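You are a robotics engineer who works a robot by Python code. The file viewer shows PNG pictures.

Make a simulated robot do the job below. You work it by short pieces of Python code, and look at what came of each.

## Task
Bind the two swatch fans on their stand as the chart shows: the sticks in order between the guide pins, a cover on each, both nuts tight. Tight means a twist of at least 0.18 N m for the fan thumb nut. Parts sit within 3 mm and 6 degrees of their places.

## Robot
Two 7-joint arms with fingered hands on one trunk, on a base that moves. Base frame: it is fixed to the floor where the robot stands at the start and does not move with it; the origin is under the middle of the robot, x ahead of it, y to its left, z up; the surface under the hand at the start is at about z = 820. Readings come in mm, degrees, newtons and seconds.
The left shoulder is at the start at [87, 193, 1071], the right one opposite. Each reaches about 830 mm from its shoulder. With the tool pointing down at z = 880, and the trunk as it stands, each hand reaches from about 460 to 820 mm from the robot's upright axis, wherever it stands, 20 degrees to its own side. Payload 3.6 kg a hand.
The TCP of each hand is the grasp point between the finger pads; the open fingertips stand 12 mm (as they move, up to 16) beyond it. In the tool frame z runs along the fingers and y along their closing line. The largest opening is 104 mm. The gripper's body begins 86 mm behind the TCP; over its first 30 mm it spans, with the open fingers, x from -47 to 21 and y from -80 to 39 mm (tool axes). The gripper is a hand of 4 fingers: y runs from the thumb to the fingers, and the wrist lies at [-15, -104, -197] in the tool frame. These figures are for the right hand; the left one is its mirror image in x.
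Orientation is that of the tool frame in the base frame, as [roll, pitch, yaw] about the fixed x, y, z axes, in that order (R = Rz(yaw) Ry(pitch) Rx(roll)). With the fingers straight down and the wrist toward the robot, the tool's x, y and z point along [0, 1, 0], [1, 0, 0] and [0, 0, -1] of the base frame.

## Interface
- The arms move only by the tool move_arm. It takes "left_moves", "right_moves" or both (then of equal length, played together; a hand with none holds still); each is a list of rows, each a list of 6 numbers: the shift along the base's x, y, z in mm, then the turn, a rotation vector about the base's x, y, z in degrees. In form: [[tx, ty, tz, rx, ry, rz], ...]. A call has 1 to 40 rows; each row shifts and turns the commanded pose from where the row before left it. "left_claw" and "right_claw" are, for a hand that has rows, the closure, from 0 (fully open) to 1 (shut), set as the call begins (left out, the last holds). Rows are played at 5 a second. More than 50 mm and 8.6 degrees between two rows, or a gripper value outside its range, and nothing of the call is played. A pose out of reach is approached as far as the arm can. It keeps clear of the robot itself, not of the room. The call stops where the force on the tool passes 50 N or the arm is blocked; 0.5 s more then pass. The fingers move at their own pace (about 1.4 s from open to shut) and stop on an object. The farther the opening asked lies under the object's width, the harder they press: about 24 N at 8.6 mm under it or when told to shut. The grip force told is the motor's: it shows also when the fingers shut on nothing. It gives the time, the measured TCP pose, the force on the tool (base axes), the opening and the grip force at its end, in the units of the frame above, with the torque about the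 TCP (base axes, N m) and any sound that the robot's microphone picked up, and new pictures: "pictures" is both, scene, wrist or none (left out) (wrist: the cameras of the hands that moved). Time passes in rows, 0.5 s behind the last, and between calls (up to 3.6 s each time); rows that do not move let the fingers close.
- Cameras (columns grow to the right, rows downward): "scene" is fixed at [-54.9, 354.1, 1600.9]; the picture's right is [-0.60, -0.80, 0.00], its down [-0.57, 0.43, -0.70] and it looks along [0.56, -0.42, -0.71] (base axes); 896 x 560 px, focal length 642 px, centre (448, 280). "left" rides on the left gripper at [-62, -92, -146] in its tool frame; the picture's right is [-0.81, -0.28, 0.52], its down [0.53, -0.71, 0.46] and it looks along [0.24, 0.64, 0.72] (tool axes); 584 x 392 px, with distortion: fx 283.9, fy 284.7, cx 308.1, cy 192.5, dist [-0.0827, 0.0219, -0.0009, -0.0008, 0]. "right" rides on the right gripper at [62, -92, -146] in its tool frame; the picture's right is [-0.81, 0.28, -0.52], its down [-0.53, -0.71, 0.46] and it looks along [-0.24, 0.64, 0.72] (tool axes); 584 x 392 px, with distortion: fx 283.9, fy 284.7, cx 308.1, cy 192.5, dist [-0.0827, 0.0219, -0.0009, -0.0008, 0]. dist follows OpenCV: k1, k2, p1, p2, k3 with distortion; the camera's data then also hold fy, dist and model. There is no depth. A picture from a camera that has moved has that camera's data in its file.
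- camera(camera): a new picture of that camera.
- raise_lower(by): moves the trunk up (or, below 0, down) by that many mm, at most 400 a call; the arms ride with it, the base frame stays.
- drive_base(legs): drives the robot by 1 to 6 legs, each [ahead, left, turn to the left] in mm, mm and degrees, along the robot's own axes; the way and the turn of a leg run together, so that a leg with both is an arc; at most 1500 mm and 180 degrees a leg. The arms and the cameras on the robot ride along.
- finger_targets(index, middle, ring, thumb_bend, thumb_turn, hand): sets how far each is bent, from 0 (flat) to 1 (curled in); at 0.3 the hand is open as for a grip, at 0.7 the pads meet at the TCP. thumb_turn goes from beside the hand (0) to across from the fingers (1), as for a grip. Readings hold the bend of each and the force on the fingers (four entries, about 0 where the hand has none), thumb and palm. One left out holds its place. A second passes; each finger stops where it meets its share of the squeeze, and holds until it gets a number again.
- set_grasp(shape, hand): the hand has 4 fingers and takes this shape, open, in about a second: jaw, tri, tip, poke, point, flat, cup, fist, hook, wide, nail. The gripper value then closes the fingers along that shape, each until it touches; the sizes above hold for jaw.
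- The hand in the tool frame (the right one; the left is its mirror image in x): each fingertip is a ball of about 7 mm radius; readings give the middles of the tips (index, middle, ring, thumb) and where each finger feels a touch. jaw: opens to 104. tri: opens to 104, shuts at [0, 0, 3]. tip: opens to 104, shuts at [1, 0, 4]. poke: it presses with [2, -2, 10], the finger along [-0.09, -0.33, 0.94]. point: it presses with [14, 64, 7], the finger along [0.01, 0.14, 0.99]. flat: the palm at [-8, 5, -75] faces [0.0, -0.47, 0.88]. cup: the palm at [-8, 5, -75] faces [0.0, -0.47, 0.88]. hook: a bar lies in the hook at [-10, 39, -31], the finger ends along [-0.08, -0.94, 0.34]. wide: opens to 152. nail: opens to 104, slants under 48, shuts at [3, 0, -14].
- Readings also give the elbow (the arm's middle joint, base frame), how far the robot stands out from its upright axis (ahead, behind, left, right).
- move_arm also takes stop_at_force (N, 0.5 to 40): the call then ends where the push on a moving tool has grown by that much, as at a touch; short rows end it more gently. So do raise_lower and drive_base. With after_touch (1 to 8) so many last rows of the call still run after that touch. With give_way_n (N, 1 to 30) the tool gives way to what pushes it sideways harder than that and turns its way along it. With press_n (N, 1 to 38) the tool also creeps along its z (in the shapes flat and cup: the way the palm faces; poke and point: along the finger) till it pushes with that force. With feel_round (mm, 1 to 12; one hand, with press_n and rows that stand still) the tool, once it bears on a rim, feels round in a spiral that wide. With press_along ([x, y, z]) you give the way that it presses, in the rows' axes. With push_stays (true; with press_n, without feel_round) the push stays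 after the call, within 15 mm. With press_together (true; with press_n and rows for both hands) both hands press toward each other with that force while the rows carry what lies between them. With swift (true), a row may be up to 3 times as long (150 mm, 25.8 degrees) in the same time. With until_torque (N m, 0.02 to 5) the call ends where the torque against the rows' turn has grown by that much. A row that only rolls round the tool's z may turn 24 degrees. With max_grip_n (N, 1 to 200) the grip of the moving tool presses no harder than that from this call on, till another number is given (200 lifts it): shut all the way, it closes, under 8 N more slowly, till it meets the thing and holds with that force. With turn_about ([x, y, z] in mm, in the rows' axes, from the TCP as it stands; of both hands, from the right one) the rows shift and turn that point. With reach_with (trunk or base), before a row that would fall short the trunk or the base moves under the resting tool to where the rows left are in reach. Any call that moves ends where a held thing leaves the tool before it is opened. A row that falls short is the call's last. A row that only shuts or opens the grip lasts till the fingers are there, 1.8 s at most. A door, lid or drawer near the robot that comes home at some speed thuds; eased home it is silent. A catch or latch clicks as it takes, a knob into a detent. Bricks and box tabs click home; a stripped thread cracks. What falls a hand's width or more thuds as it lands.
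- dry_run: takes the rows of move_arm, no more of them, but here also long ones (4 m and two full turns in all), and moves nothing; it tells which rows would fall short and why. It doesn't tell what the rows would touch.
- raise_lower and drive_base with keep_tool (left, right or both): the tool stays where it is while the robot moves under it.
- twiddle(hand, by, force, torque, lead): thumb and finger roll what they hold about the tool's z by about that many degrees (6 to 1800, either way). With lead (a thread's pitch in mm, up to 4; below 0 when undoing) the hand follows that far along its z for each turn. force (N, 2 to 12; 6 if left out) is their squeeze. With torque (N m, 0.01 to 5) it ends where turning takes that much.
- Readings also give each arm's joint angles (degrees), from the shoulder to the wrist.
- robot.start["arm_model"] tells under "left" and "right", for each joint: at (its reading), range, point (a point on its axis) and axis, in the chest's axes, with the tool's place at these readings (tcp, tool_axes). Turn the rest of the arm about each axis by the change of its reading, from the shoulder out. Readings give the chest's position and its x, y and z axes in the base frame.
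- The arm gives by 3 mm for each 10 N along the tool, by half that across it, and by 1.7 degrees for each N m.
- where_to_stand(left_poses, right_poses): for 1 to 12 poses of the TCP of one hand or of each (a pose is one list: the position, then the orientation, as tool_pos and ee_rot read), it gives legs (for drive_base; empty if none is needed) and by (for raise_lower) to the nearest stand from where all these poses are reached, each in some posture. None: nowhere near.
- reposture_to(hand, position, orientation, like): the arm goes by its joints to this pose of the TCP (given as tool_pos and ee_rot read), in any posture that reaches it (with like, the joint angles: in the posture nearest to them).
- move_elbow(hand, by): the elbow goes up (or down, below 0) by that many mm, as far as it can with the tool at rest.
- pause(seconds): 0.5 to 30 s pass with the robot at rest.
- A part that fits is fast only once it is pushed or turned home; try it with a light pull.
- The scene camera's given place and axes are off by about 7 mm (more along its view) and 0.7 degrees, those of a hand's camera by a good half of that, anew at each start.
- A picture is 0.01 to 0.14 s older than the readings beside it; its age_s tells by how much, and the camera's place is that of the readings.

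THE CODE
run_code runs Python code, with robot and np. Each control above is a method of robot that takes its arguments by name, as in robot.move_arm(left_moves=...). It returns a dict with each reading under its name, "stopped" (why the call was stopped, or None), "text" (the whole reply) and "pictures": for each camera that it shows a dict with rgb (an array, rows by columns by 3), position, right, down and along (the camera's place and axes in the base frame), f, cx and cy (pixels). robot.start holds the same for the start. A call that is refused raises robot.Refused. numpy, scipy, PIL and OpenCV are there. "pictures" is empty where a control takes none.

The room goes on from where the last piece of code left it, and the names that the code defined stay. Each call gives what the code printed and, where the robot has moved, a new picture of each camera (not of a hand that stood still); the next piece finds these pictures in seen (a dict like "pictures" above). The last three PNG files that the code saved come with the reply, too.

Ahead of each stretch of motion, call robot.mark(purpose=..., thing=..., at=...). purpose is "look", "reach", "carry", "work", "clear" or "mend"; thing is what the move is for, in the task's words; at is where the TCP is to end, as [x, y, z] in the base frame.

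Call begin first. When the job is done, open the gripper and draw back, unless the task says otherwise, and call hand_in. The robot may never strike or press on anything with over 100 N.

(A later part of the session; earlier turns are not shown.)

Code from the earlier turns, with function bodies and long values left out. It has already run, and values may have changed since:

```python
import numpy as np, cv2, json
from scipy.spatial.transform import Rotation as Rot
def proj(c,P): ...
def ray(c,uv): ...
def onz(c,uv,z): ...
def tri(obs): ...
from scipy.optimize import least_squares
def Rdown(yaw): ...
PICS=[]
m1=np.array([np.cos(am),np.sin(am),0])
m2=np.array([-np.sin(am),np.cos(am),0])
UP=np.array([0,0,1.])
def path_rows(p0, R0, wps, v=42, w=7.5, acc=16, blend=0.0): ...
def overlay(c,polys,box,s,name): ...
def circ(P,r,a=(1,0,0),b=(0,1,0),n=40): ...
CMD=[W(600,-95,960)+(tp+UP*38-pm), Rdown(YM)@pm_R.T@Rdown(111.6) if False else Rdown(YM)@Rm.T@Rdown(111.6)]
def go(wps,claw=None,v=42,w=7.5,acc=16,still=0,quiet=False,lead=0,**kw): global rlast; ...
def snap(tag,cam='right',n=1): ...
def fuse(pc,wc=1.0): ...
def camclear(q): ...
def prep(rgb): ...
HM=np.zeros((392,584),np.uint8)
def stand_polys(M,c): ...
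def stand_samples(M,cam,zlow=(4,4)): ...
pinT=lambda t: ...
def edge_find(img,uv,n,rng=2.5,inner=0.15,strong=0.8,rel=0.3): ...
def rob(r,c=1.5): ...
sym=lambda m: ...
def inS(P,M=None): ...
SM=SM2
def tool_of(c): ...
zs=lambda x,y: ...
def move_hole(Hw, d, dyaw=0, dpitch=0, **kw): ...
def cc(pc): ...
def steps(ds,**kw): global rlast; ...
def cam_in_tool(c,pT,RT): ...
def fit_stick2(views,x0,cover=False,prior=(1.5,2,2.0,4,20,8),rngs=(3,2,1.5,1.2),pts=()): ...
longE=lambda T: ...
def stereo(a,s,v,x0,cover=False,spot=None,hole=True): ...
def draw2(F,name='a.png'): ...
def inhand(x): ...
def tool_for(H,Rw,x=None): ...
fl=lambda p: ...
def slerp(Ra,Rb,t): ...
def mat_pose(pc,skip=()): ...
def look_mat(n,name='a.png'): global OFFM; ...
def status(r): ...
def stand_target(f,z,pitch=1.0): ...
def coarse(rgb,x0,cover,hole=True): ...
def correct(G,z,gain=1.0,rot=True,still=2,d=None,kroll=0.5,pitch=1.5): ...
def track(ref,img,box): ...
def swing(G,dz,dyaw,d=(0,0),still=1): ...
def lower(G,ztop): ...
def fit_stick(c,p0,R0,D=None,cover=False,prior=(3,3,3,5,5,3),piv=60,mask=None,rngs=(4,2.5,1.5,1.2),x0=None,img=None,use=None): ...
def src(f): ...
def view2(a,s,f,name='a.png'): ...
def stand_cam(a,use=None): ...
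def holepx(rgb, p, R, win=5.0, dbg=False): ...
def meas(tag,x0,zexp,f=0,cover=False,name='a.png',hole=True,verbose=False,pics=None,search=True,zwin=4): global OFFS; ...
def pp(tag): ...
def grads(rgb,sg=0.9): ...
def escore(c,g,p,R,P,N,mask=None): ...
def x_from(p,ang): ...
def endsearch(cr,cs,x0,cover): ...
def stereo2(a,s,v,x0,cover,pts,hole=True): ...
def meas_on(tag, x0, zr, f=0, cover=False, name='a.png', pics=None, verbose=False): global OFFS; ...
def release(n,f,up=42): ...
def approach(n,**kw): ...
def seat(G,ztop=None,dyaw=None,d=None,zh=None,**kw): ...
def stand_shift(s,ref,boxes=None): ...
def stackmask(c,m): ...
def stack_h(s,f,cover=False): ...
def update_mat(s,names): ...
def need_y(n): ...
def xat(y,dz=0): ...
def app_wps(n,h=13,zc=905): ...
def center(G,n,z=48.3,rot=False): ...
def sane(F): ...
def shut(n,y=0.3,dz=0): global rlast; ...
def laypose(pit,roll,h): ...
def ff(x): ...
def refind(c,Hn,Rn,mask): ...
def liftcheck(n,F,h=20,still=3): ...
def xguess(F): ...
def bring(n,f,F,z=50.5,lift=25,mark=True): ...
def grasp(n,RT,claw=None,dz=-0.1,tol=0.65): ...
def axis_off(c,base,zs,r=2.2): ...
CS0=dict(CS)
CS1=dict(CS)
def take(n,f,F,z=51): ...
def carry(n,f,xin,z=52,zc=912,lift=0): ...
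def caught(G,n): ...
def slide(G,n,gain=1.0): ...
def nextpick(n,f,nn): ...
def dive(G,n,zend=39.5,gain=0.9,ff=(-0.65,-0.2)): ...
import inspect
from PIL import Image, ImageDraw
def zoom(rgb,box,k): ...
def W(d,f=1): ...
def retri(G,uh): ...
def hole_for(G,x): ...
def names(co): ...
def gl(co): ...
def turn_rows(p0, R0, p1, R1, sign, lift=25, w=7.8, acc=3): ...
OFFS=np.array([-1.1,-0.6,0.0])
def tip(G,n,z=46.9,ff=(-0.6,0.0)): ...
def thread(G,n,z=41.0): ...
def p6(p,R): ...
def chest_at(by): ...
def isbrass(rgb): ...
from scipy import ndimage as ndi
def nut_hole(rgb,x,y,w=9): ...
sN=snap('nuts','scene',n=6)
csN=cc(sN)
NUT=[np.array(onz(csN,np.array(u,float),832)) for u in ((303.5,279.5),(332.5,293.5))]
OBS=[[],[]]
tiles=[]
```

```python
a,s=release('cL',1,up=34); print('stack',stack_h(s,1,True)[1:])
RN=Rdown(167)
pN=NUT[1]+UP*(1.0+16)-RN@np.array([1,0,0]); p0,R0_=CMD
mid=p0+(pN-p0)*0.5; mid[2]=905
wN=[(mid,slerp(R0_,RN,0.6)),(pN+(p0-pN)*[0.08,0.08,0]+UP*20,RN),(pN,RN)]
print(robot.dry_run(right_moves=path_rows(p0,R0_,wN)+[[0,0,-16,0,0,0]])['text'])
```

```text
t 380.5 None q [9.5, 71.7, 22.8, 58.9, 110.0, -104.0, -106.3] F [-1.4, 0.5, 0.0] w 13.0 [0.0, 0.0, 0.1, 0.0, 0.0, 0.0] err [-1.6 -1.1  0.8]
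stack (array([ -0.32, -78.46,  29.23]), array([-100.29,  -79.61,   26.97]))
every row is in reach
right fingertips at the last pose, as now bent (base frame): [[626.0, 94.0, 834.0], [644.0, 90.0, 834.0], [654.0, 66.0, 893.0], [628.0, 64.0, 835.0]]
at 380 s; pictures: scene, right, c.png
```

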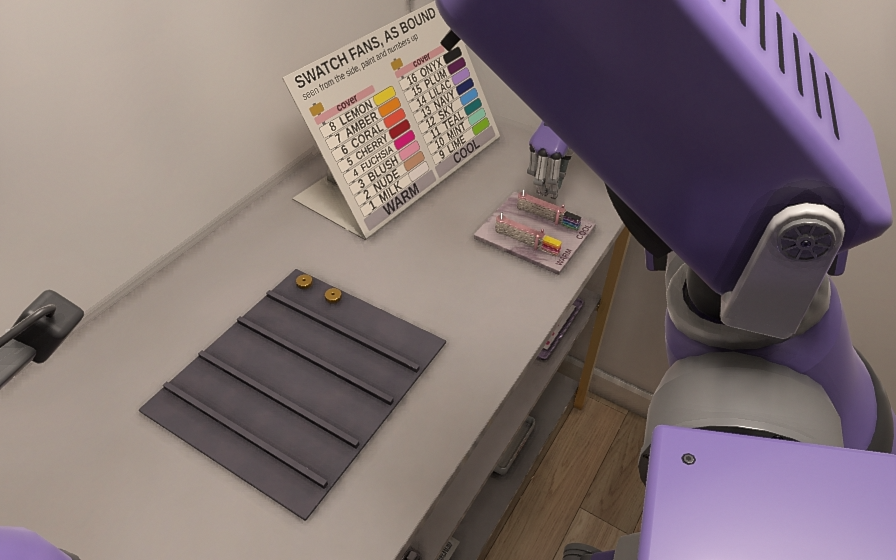

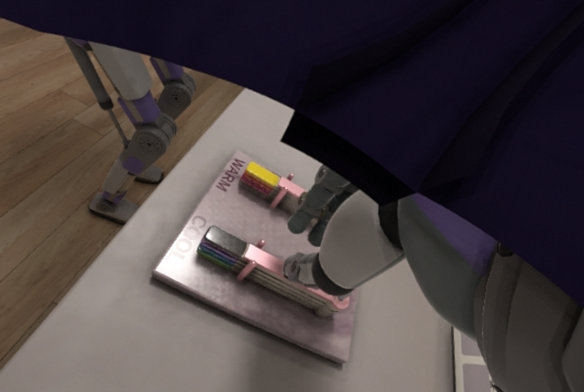

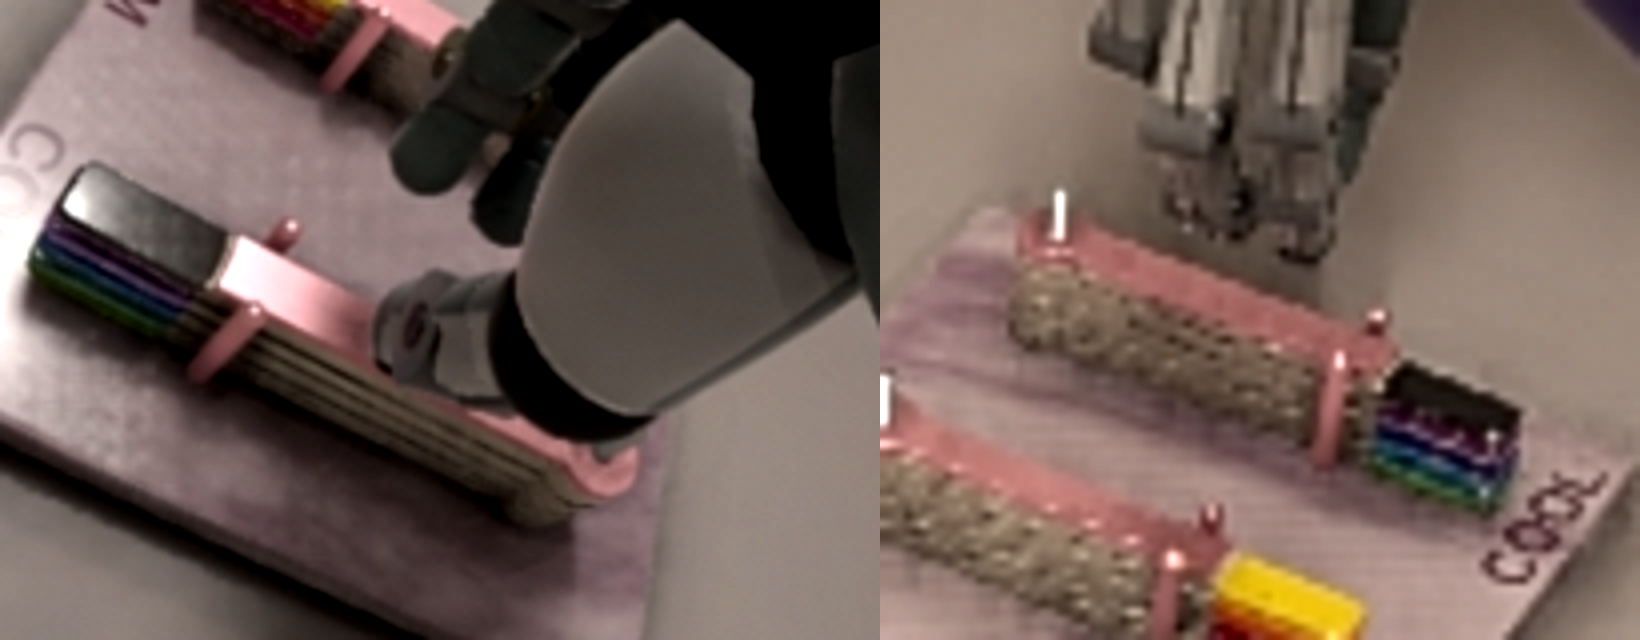

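```python
NUTNAME='fan thumb nut'
robot.mark(purpose='reach',thing=NUTNAME,at=fl(NUT[1]+UP*1))
r=robot.set_grasp(shape='tip',hand='right'); rlast=r; status(r); print(r['right_fingertips'])
r=go(wN,claw=0.635,quiet=True,still=1); status(r); print(r['right_fingertips'],r['right_ee_rot'],np.round(camclear(np.array(r['right_joint angles']))))
a=snap('preN1',n=3); s=snap('preN1','scene',n=3); fuse(a,0); c=cc(a)
def nutpoly(P,R=np.eye(3),col=(0,255,0)): 
    return [(circ(P,13,R[:,0],R[:,1]),col),(circ(P,2.5,R[:,0],R[:,1]),col),(circ(P-10*R[:,2],13,R[:,0],R[:,1]),(0,200,255))]
def bright(c,g=0.7): c2=dict(c); c2['rgb']=np.clip(255*(c['rgb']/255.)**g,0,255).astype(np.uint8); return c2
u=proj(cc(s),NUT[1]).astype(int)
Image.fromarray(np.hstack([overlay(bright(c),nutpoly(NUT[1]),(250,200,370,310),7,None),overlay(bright(cc(s)),nutpoly(NUT[1]),(u[0]-40,u[1]-50,u[0]+40,u[1]+27),10,None)])).save('a.png')
```

```text
t 381.4 None q [9.6, 71.7, 22.7, 58.8, 110.0, -104.0, -106.3] F [-0.1, 0.1, 0.4] w 97.5 [0.0, 0.0, 0.1, 0.0, 0.0, 0.0] err [-2.  -1.3  0.4]
[[0.5, 59.3, 1.7], [-8.7, -3.9, -42.9], [-25.3, -7.1, -55.4], [0.4, -57.9, 1.7]]
t 384.6 None q [59.2, 41.7, -26.8, 83.0, 66.0, -67.3, -28.0] F [-0.5, -1.5, 0.1] w 37.9 [0.0, 0.0, 0.0, 0.0, 0.1, 0.0] err [-0.4 -2.4  0.1]
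[[-0.3, 26.4, 4.2], [-9.2, -3.8, -46.2], [-25.3, -7.1, -55.4], [-0.7, -27.0, 2.6]] [-179.9, -0.2, 166.8] [31. 87.]
at 385 s; pictures: scene, right, a.png
```

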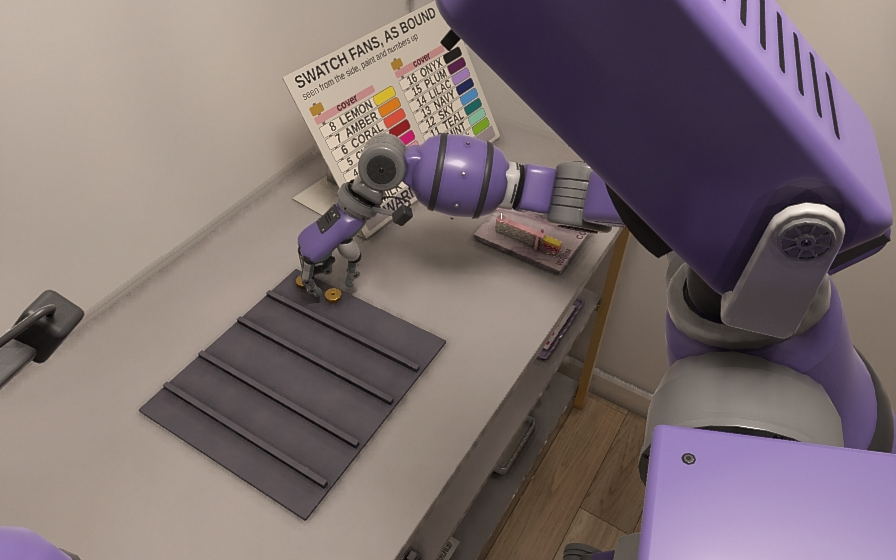

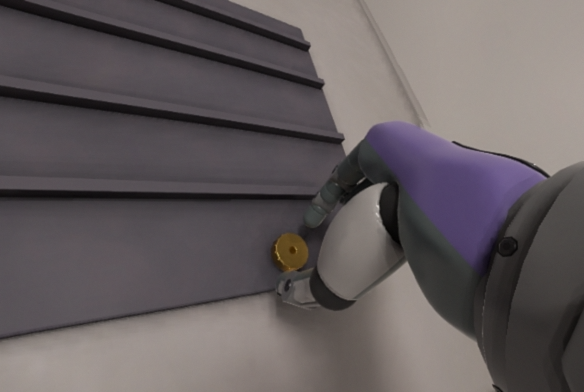

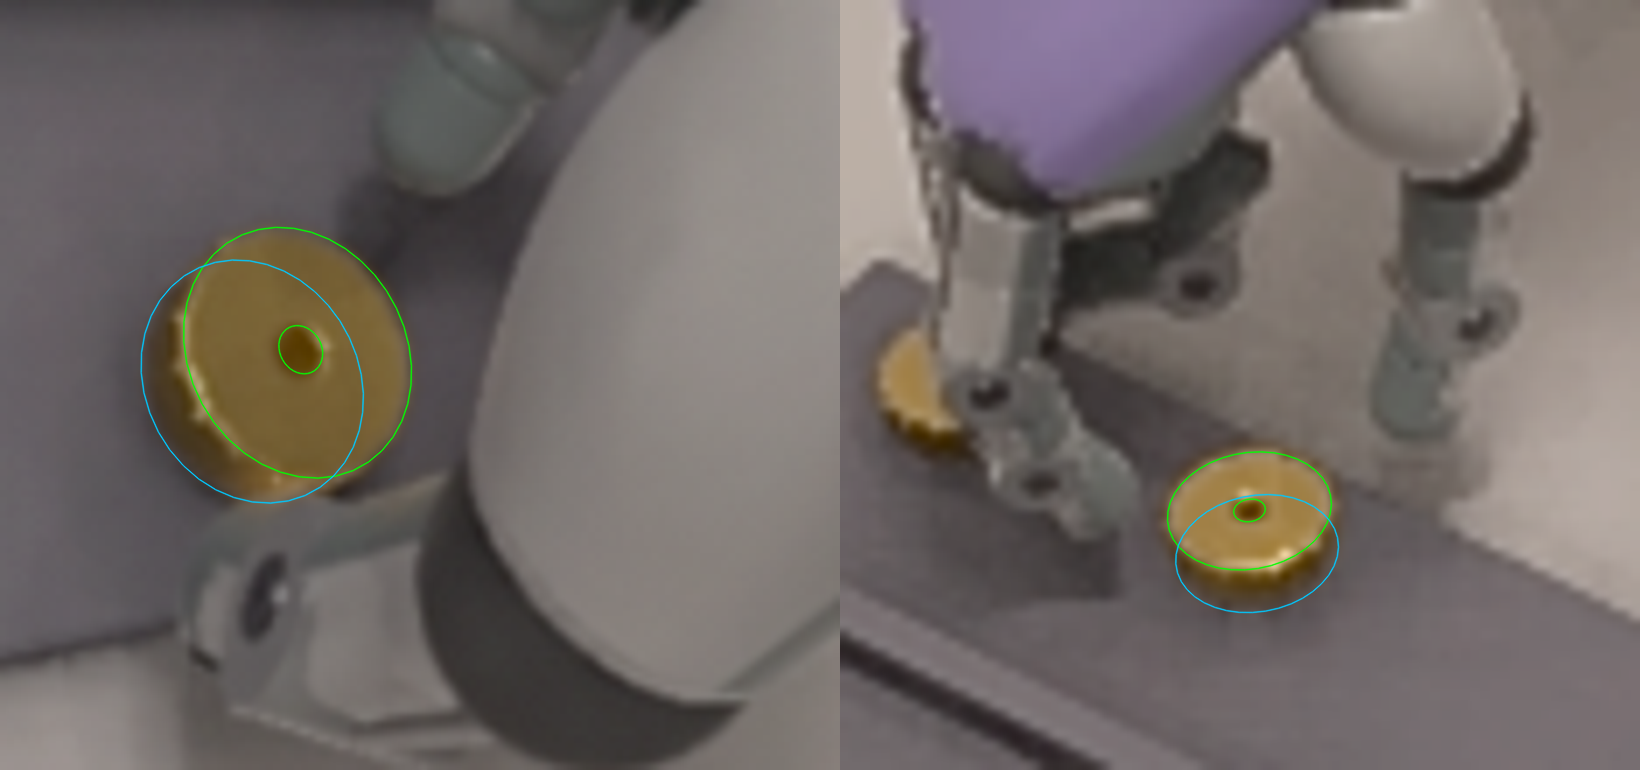

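```python
def nut_in_tool(a,ztop,near):
    fuse(a,0); c=cc(a); u=proj(c,near); uh=nut_hole(c['rgb'],u[0],u[1],8)
    if uh is None: print('no hole'); uh=u
    P=np.array(onz(c,uh,ztop)); pT,RT_=tool_of(c); return P,RT_.T@(P-pT),pT,RT_,uh
P,xt,pT,RT_,uh=nut_in_tool(a,NUT[1][2],NUT[1]); print(np.round(P-NUT[1],2),np.round(xt,2),np.round(Rot.from_matrix(RT_@RN.T).as_rotvec(degrees=True),2))
dN=RT_@(xt-np.array([0.1,-0.3,0.9])); print(np.round(dN,2))
p1=CMD[0]+dN
r=go([(CMD[0]+dN*[0.9,0.9,0.4],RN),(p1,RN)],v=6,acc=4,still=1,quiet=True); status(r); print(r['right_fingertips'],r.get('right_touch'))
a=snap('atN1',n=3); s=snap('atN1','scene',n=3); P,xt,pT,RT_,uh=nut_in_tool(a,NUT[1][2],NUT[1]); print(np.round(P-NUT[1],2),np.round(xt,2))
def nutview(a,s,P,R=np.eye(3),name='a.png',cs=None,c=None,polys=None):
    c=c or cc(a); cs=cs or cc(s); u=proj(cs,P).astype(int); pl=nutpoly(P,R) if polys is None else polys
    Image.fromarray(np.hstack([overlay(bright(c),pl,(250,200,370,310),7,None),overlay(bright(cs),pl,(u[0]-32,u[1]-34,u[0]+32,u[1]+21),14,None)])).save(name)
nutview(a,s,NUT[1])
```

```text
[-0.41 -0.49  0.  ] [ 0.47  2.76 17.12] [-0.03  0.19 -0.19]
[  0.28   3.05 -16.22]
t 385.8 None q [58.6, 40.4, -27.3, 80.7, 65.4, -65.4, -29.7] F [-0.5, -0.4, 1.4] w 38.1 [0.9, 0.1, 0.0, 0.0, 0.0, 0.0] err [-1.  -0.8 -0.4]
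[[-0.3, 26.4, 4.2], [-9.2, -3.8, -46.2], [-25.3, -7.1, -55.4], [-0.7, -27.0, 2.6]] [[3.2, 28.2, 12.0], None, None, None]
[-0.95 -0.29  0.  ] [ 0.54 -1.15  0.37]
at 386 s; pictures: scene, right, a.png
```

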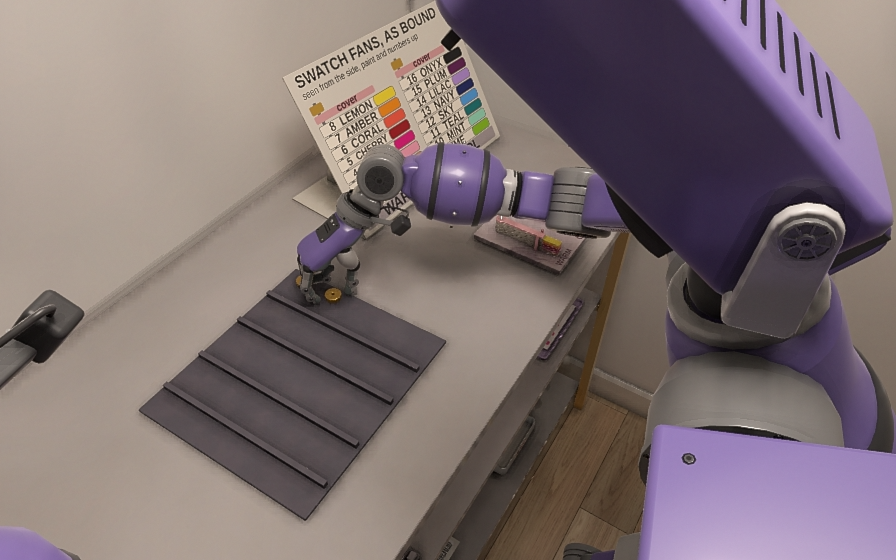

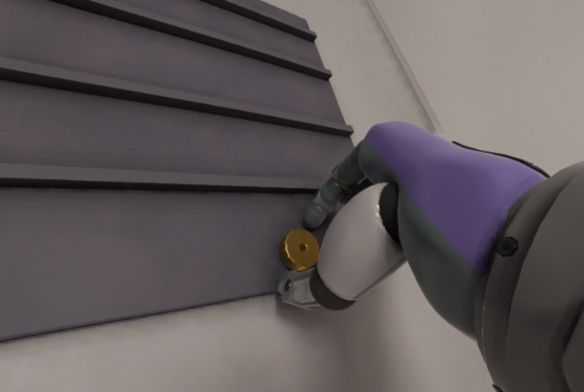

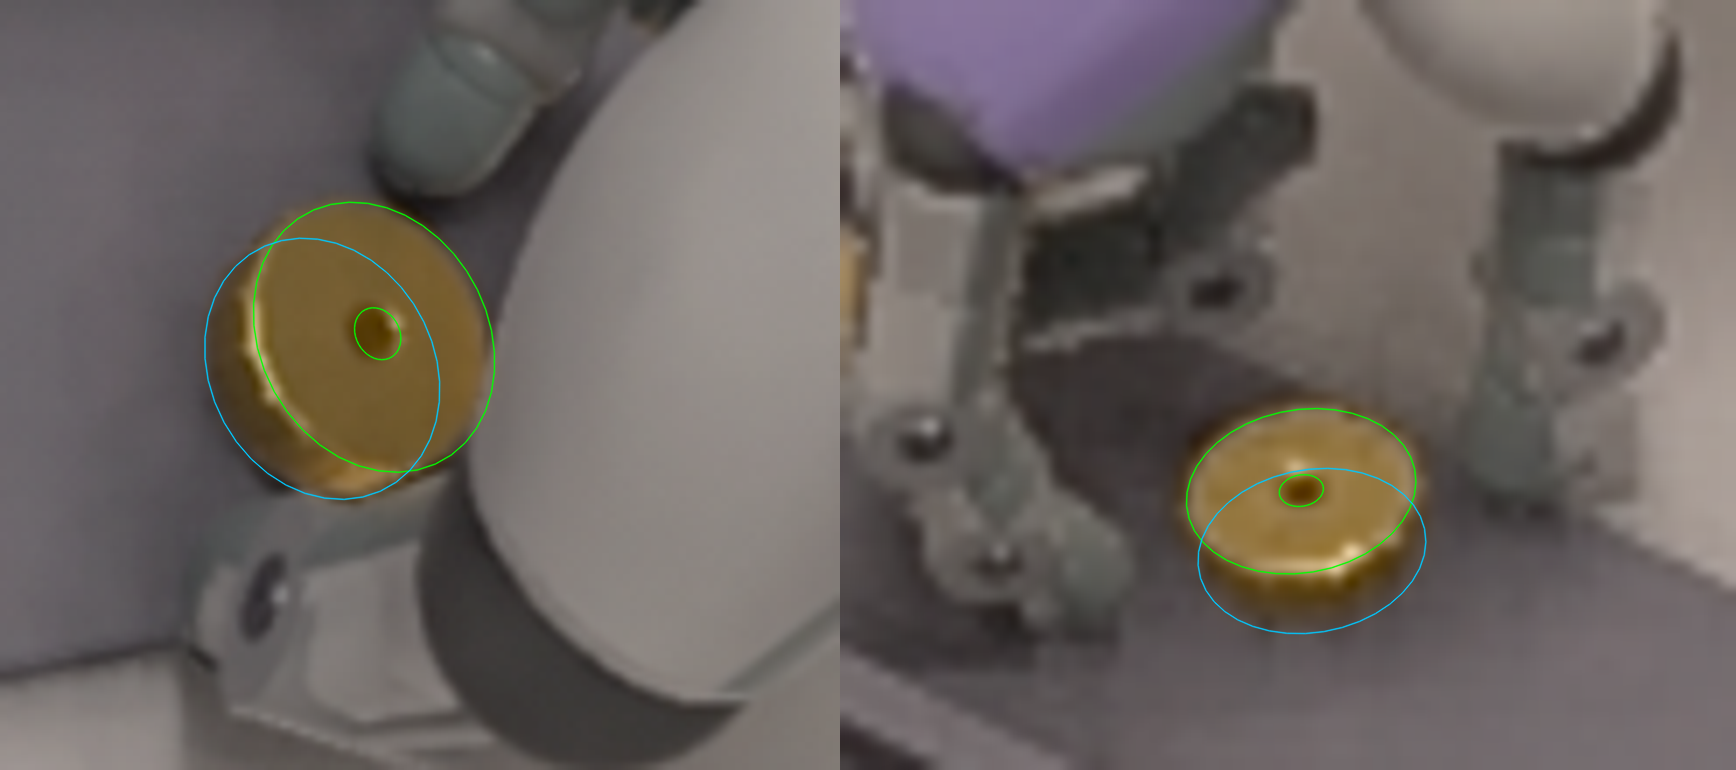

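```python
r=robot.move_arm(right_moves=[[0.]*6],right_claw=1.0,max_grip_n=10); rlast=r; status(r); print(r['right_fingertips'],r.get('right_touch'),r['right_grasp_force'])
a=snap('gripN1',n=3); s=snap('gripN1','scene',n=3); P,xt,pT,RT_,uh=nut_in_tool(a,NUT[1][2],NUT[1]); print(np.round(P-NUT[1],2),np.round(xt,2),uh)
nutview(a,s,NUT[1])
```

```text
t 386.5 None q [58.5, 40.4, -27.2, 80.8, 65.5, -65.4, -29.7] F [-0.5, 0.2, 1.8] w 26.2 [1.9, 0.0, 0.1, 0.0, 0.0, 0.1] err [-1.1 -0.7 -0.1]
[[0.5, 20.8, 4.2], [-9.2, -3.8, -46.2], [-25.3, -7.1, -55.4], [0.0, -20.4, 3.0]] [[3.1, 23.0, 11.6], None, None, None] 0.0
[-0.45  2.1   0.  ] [0.48 1.18 0.71] [303.03499327 244.39300135]
at 387 s; pictures: scene, right, a.png
```

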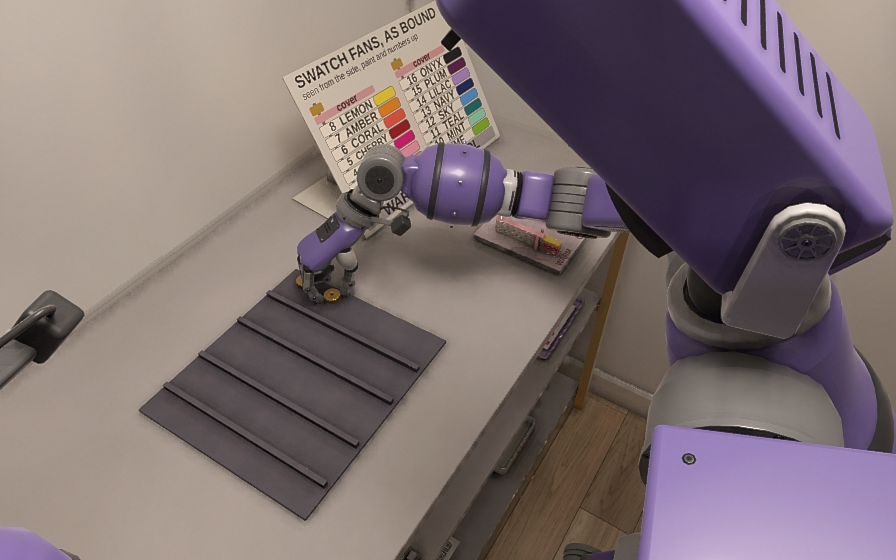

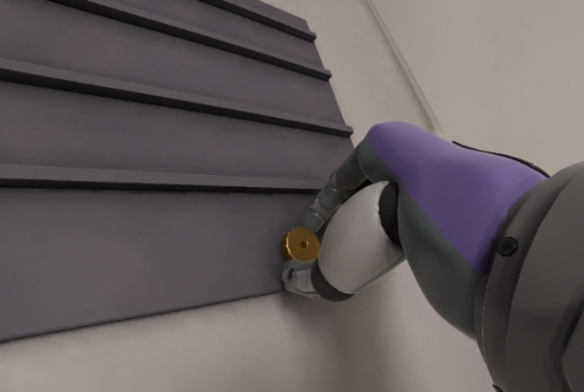

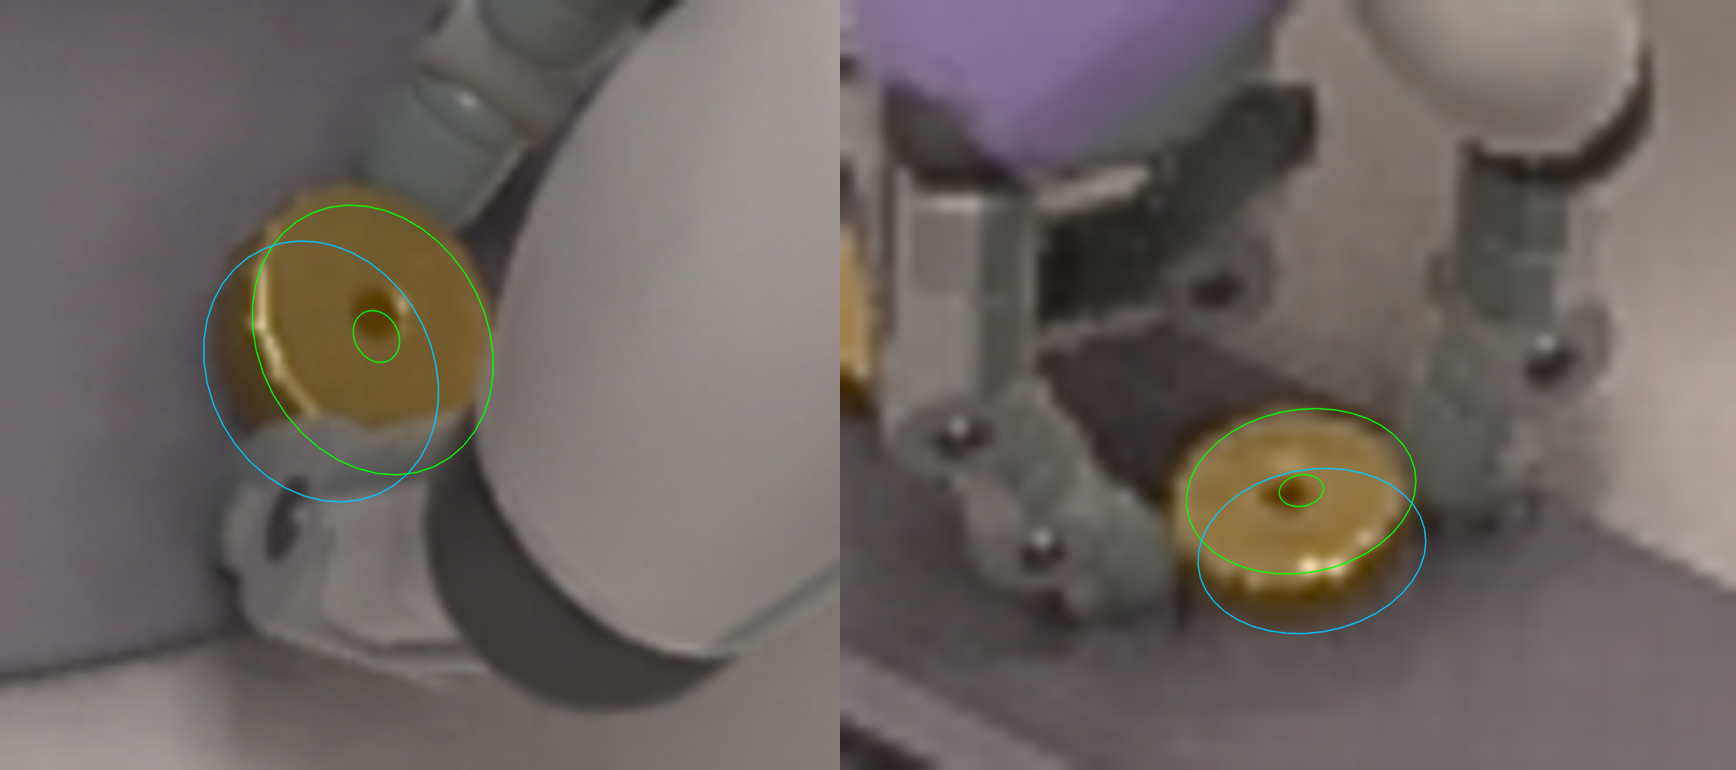

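```python
r=robot.pause(seconds=0.5); rlast=r; status(r); print(r['right_fingertips'],r.get('right_touch'),r['right_grasp_force'])
a=snap('gripN1',n=3); s=snap('gripN1','scene',n=3); P,xt,pT,RT_,uh=nut_in_tool(a,NUT[1][2],NUT[1]); print(np.round(P-NUT[1],2),np.round(xt,2),uh)
nutview(a,s,P)
```

```text
t 387.1 None q [58.5, 40.4, -27.2, 80.8, 65.5, -65.4, -29.7] F [0.1, 0.9, 1.3] w 22.2 [8.2, 0.0, 0.0, 0.1, 7.0, 0.0] err [-1.  -1.  -0.4]
[[0.2, 16.8, 4.1], [-8.7, -4.3, -49.2], [-25.6, -6.9, -57.4], [0.4, -16.9, 2.9]] [[0.1, 13.8, 5.0], None, None, [0.8, -12.0, 3.0]] 9.9
[-0.34  1.12  0.  ] [0.3  0.53 0.32] [303.27285922 245.16400581]
at 387 s; pictures: scene, a.png
```

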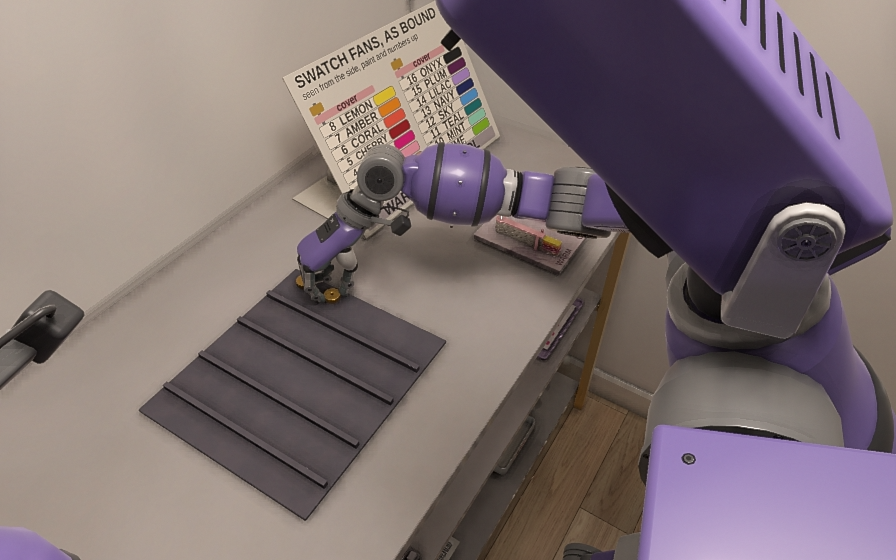

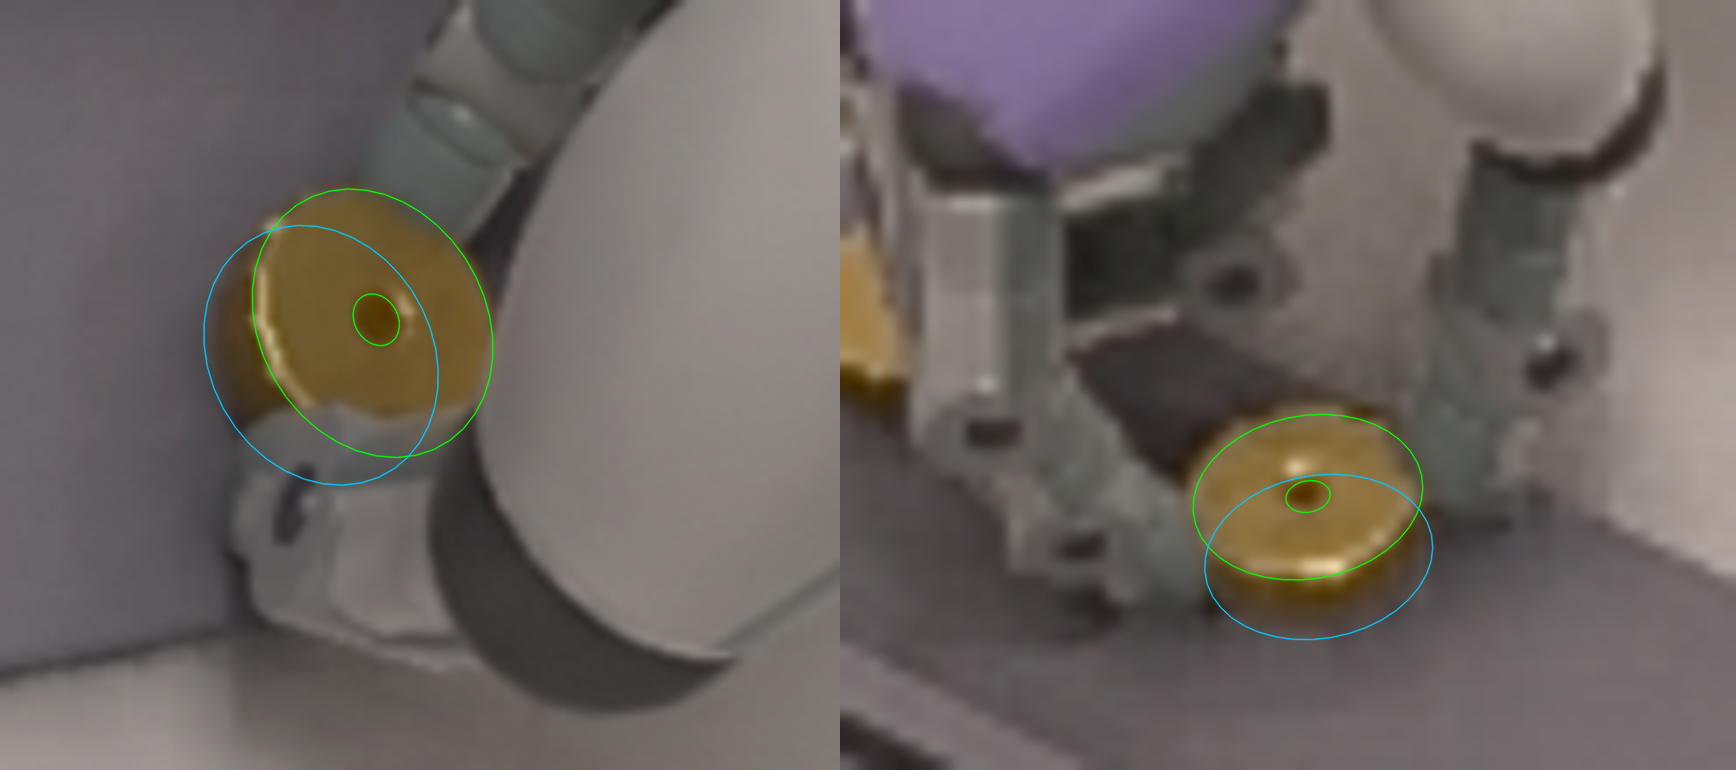

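```python
XNUT=xt.copy(); aG=a; uhG=uh.copy(); RNUT=RT_.T@np.eye(3)
CS=CS0
robot.mark(purpose='carry',thing=NUTNAME,at=fl(W([0,0,50],0)))
r=go([(CMD[0]+UP*20,RN)],v=8,acc=4,still=1,quiet=True); status(r); print(r['right_fingertips'],r.get('right_touch'),r['right_grasp_force'])
a=snap('liftN1',n=3); s=snap('liftN1','scene',n=3); fuse(a,0); c=cc(a); pT,RT_=tool_of(c)
print(nut_hole(c['rgb'],uhG[0],uhG[1],8),uhG)
nutview(a,s,pT+RT_@XNUT,RT_@RNUT)
```

```text
t 388.6 None q [59.6, 41.5, -26.8, 83.2, 65.7, -67.7, -27.5] F [0.8, 0.8, -0.1] w 21.7 [8.2, 0.1, 0.1, 0.0, 8.3, 0.0] err [-1.7 -0.5  0.9]
[[0.2, 16.8, 4.1], [-7.9, -1.9, -57.2], [-24.8, -5.1, -65.9], [0.4, -16.9, 2.9]] [[-1.3, 12.0, 3.7], None, None, [1.1, -12.5, 2.4]] 9.7
[303.26490826 245.34174312] [303.27285922 245.16400581]
at 389 s; pictures: scene, right, a.png
```

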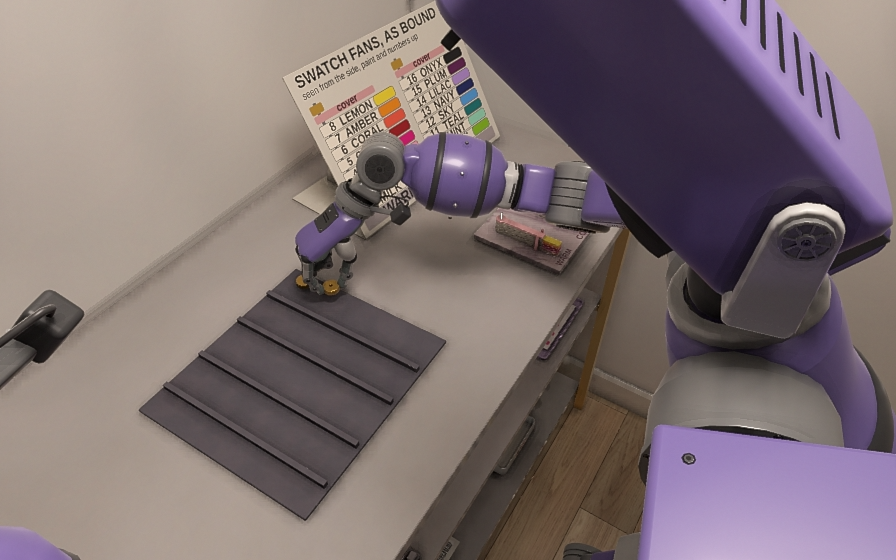

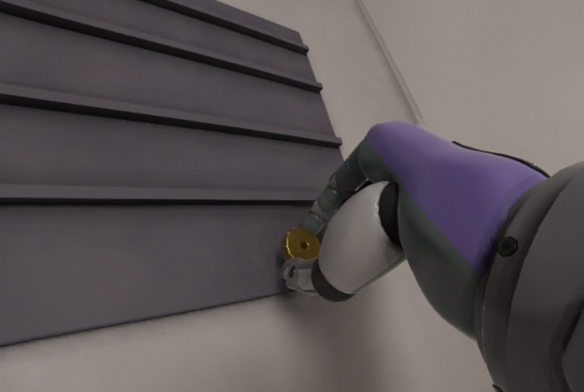

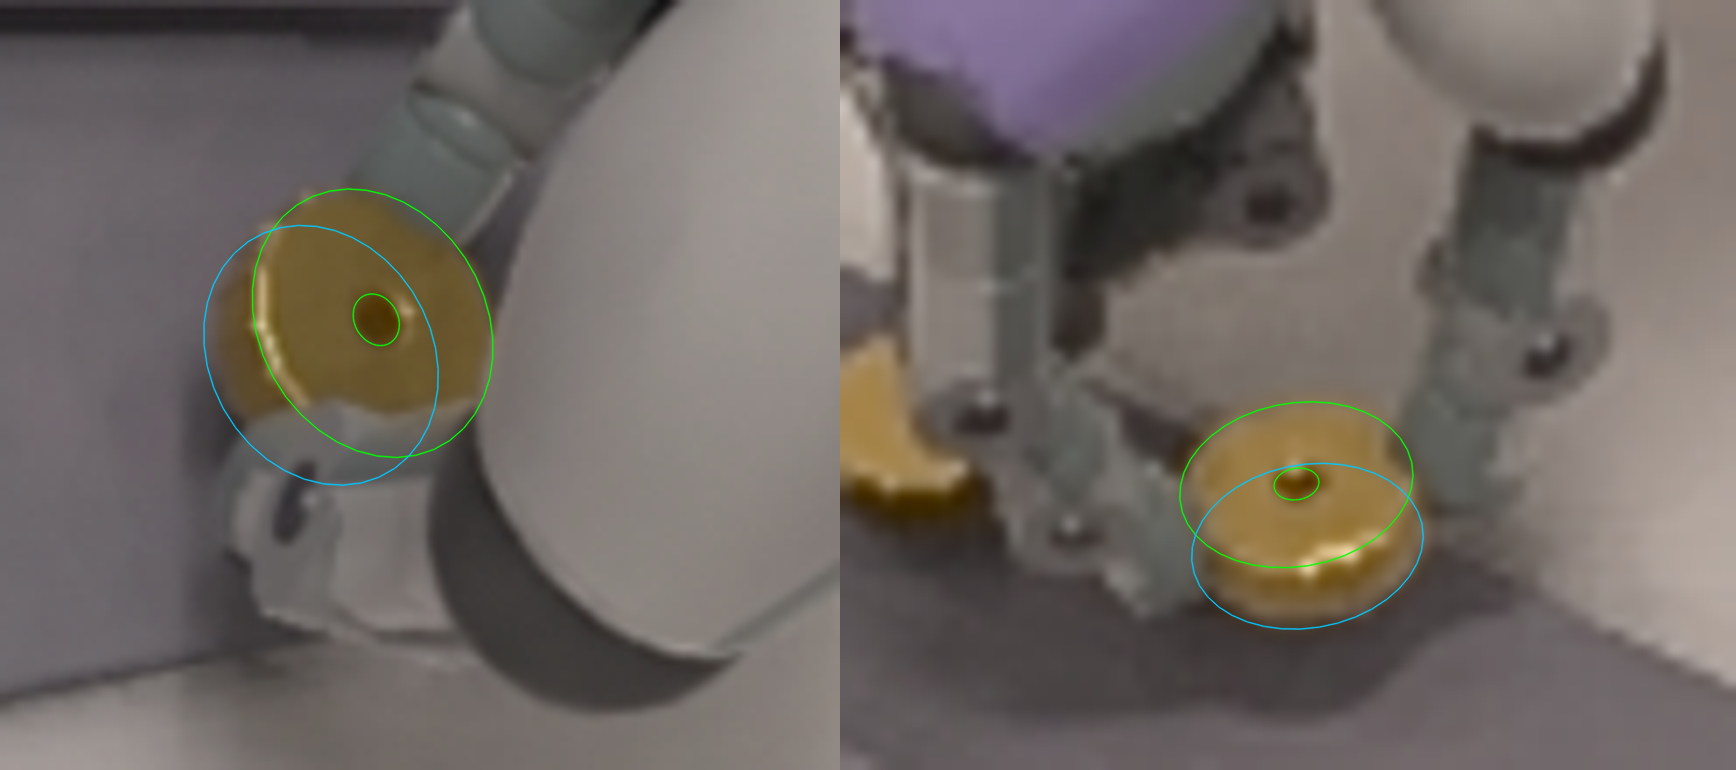

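```python
print(np.round(pT-CMD[0],2),np.round(OFFS,2)); OFFN=np.array([-1.0,-1.2,0.0])
def nut_carry(f,z=58):
    p=W([0,0,z],f)-RN@XNUT-OFFN; p0=CMD[0]; u_=(p0-p)*[1,1,0]; u_/=np.linalg.norm(u_)
    mid=(p0+p)/2; mid[2]=912
    wps=[(mid,RN)]+([(p+u_*100+UP*22,RN)] if f else [])+[(p+u_*20+UP*11,RN),(p,RN)]
    tx=robot.dry_run(right_moves=path_rows(CMD[0],CMD[1],wps,acc=13)+[[0,0,-18,0,0,0]])['text']
    if not tx.startswith('every row'): print(tx); return None
    r=go(wps,quiet=True,still=2,acc=13); status(r); print(r['right_fingertips'],r.get('right_touch'),r['right_ee_rot']); return r
r=nut_carry(0)
a=snap('hovN1',n=3); s=snap('hovN1','scene',n=4); fuse(a,0); c=cc(a); pT,RT_=tool_of(c); print(nut_hole(c['rgb'],uhG[0],uhG[1],8),uhG)
cs=dict(CS0); cs['rgb']=s['c']['rgb']
nutview(a,s,pT+RT_@XNUT,RT_@RNUT,cs=cs); print(np.round(inS(pT+RT_@XNUT),2))
```

```text
[-1.89 -1.74  0.67] [-1.81 -3.15 -0.02]
t 391.5 None q [-4.0, 61.7, 36.1, 90.5, 97.0, -74.2, -60.2] F [-0.1, 0.2, 0.2] w 21.9 [8.4, 0.0, 0.1, 0.0, 8.5, 0.0] err [-1.1 -1.6  0.5]
[[0.2, 16.8, 4.1], [-7.9, -1.9, -57.2], [-24.8, -5.1, -65.9], [1.5, -17.1, 2.9]] [[0.3, 12.7, 4.2], None, None, [2.4, -12.3, 3.8]] [-179.8, -0.1, 166.9]
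[302.79928571 244.44357143] [303.27285922 245.16400581]
[-1.25 -1.03 58.15]
at 392 s; pictures: scene, right, a.png
```

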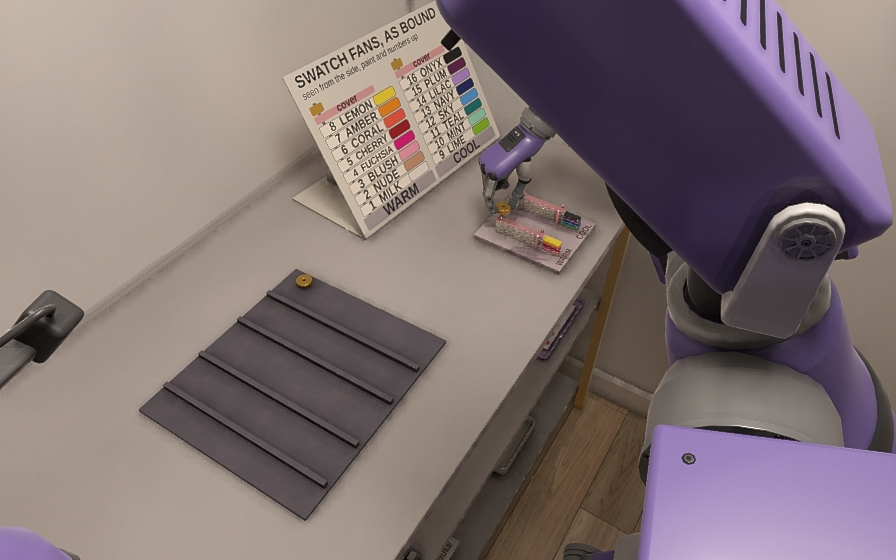

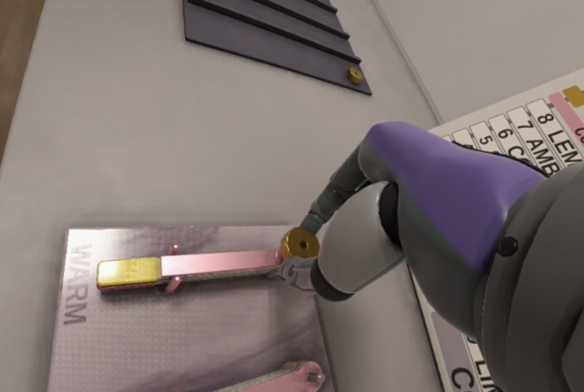

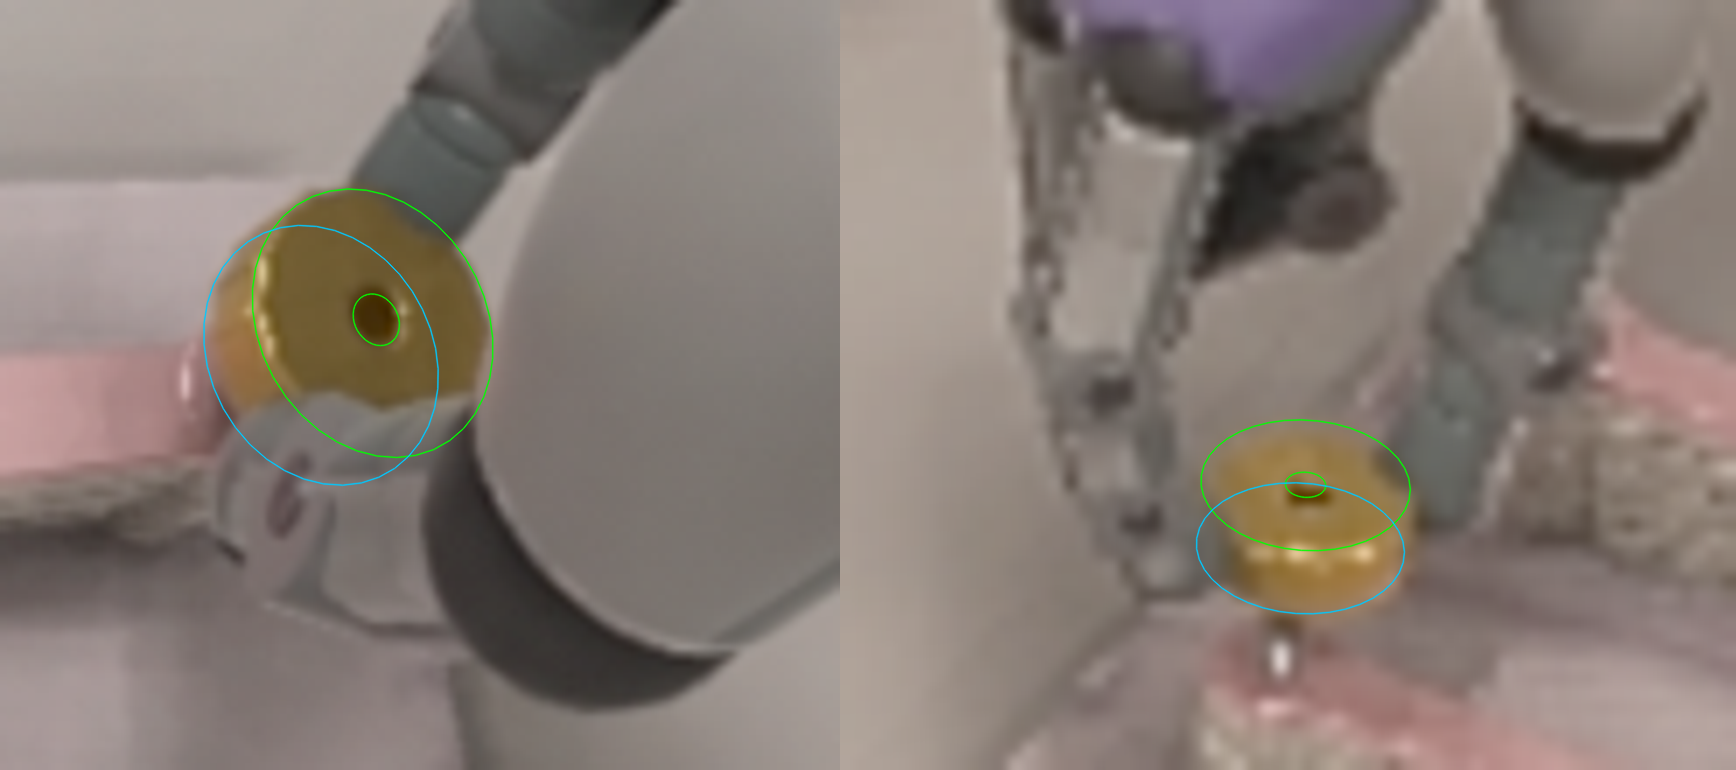

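```python
def nut_meas(a,s,f,guess=None,name='a.png',show_stand=False,fit=True):
    cs=dict(CS1 if f else CS0); cs['rgb']=s['c']['rgb']
    v,rep=stand_cam(a); cf=v['cf']; pT,RT_=tool_of(cf)
    Pg=pT+RT_@XNUT if guess is None else guess
    u=proj(cf,Pg); uh=nut_hole(cf['rgb'],u[0],u[1],8); us0=proj(cs,Pg); us=nut_hole(cs['rgb'],us0[0],us0[1],3)
    out=dict(v=v,cf=cf,cs=cs,pT=pT,RT=RT_,uh=uh,us=us); sh=np.array([0,SM['sp']*f,0])
    print('w',np.round(v['w'],2),'tool',np.round(inS(pT)+sh,2),'tilt',np.round(Rot.from_matrix(RT_@RN.T).as_rotvec(degrees=True),2),'uh',uh,'us',us,np.round(us0,1))
    Pw=Pg
    if uh is not None:
        d_=ray(cf,uh); d_=d_[-1] if isinstance(d_,tuple) else d_; d_=np.array(d_)/np.linalg.norm(d_); Pw=cf['position']+d_*np.linalg.norm(Pg-cf['position']); print(' by hand cam',np.round(inS(Pw)+sh,2))
        if us is not None:
            T_=tri([(cf,uh),(cs,us)]); Pt=T_[0]; out['tri']=inS(Pt)+sh; print(' tri',np.round(out['tri'],2),np.round(T_[1],2),'in tool',np.round(RT_.T@(Pt-pT),2))
    out['d']=inS(Pw)+sh; out['P']=Pw
    post=[(np.array([W([0,0,30],f),W([0,0,44],f)]),(255,255,0)),(np.array([W([0,0,66],f),W([0,0,75],f)]),(255,255,0))]
    nutview(a,s,Pw,cs=cs,c=cf,polys=nutpoly(Pw,RT_@RNUT)+post,name=name)
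    if show_stand: print(rep); overlay(cf,stand_polys(SM,cf['position']) if 'pos' in str(inspect.signature(stand_polys)) else stand_polys(SM),(40,200,380,392),4,'b.png')
    return out
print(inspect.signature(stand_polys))
M1=nut_meas(a,s,0,show_stand=True)
```

```text
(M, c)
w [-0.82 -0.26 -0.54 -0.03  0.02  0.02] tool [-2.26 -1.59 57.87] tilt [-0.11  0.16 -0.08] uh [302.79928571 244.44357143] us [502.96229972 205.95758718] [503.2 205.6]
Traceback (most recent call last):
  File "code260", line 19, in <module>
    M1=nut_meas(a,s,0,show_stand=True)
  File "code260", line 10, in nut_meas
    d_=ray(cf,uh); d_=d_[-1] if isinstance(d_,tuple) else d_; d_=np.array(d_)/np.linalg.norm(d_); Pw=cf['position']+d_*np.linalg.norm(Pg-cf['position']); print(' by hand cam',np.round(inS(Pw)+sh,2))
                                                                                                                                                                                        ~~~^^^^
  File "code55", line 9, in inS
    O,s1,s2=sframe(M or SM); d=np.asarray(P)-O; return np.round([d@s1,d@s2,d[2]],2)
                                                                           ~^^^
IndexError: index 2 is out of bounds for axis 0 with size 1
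at 392 s; pictures: none, as the robot has not moved
```

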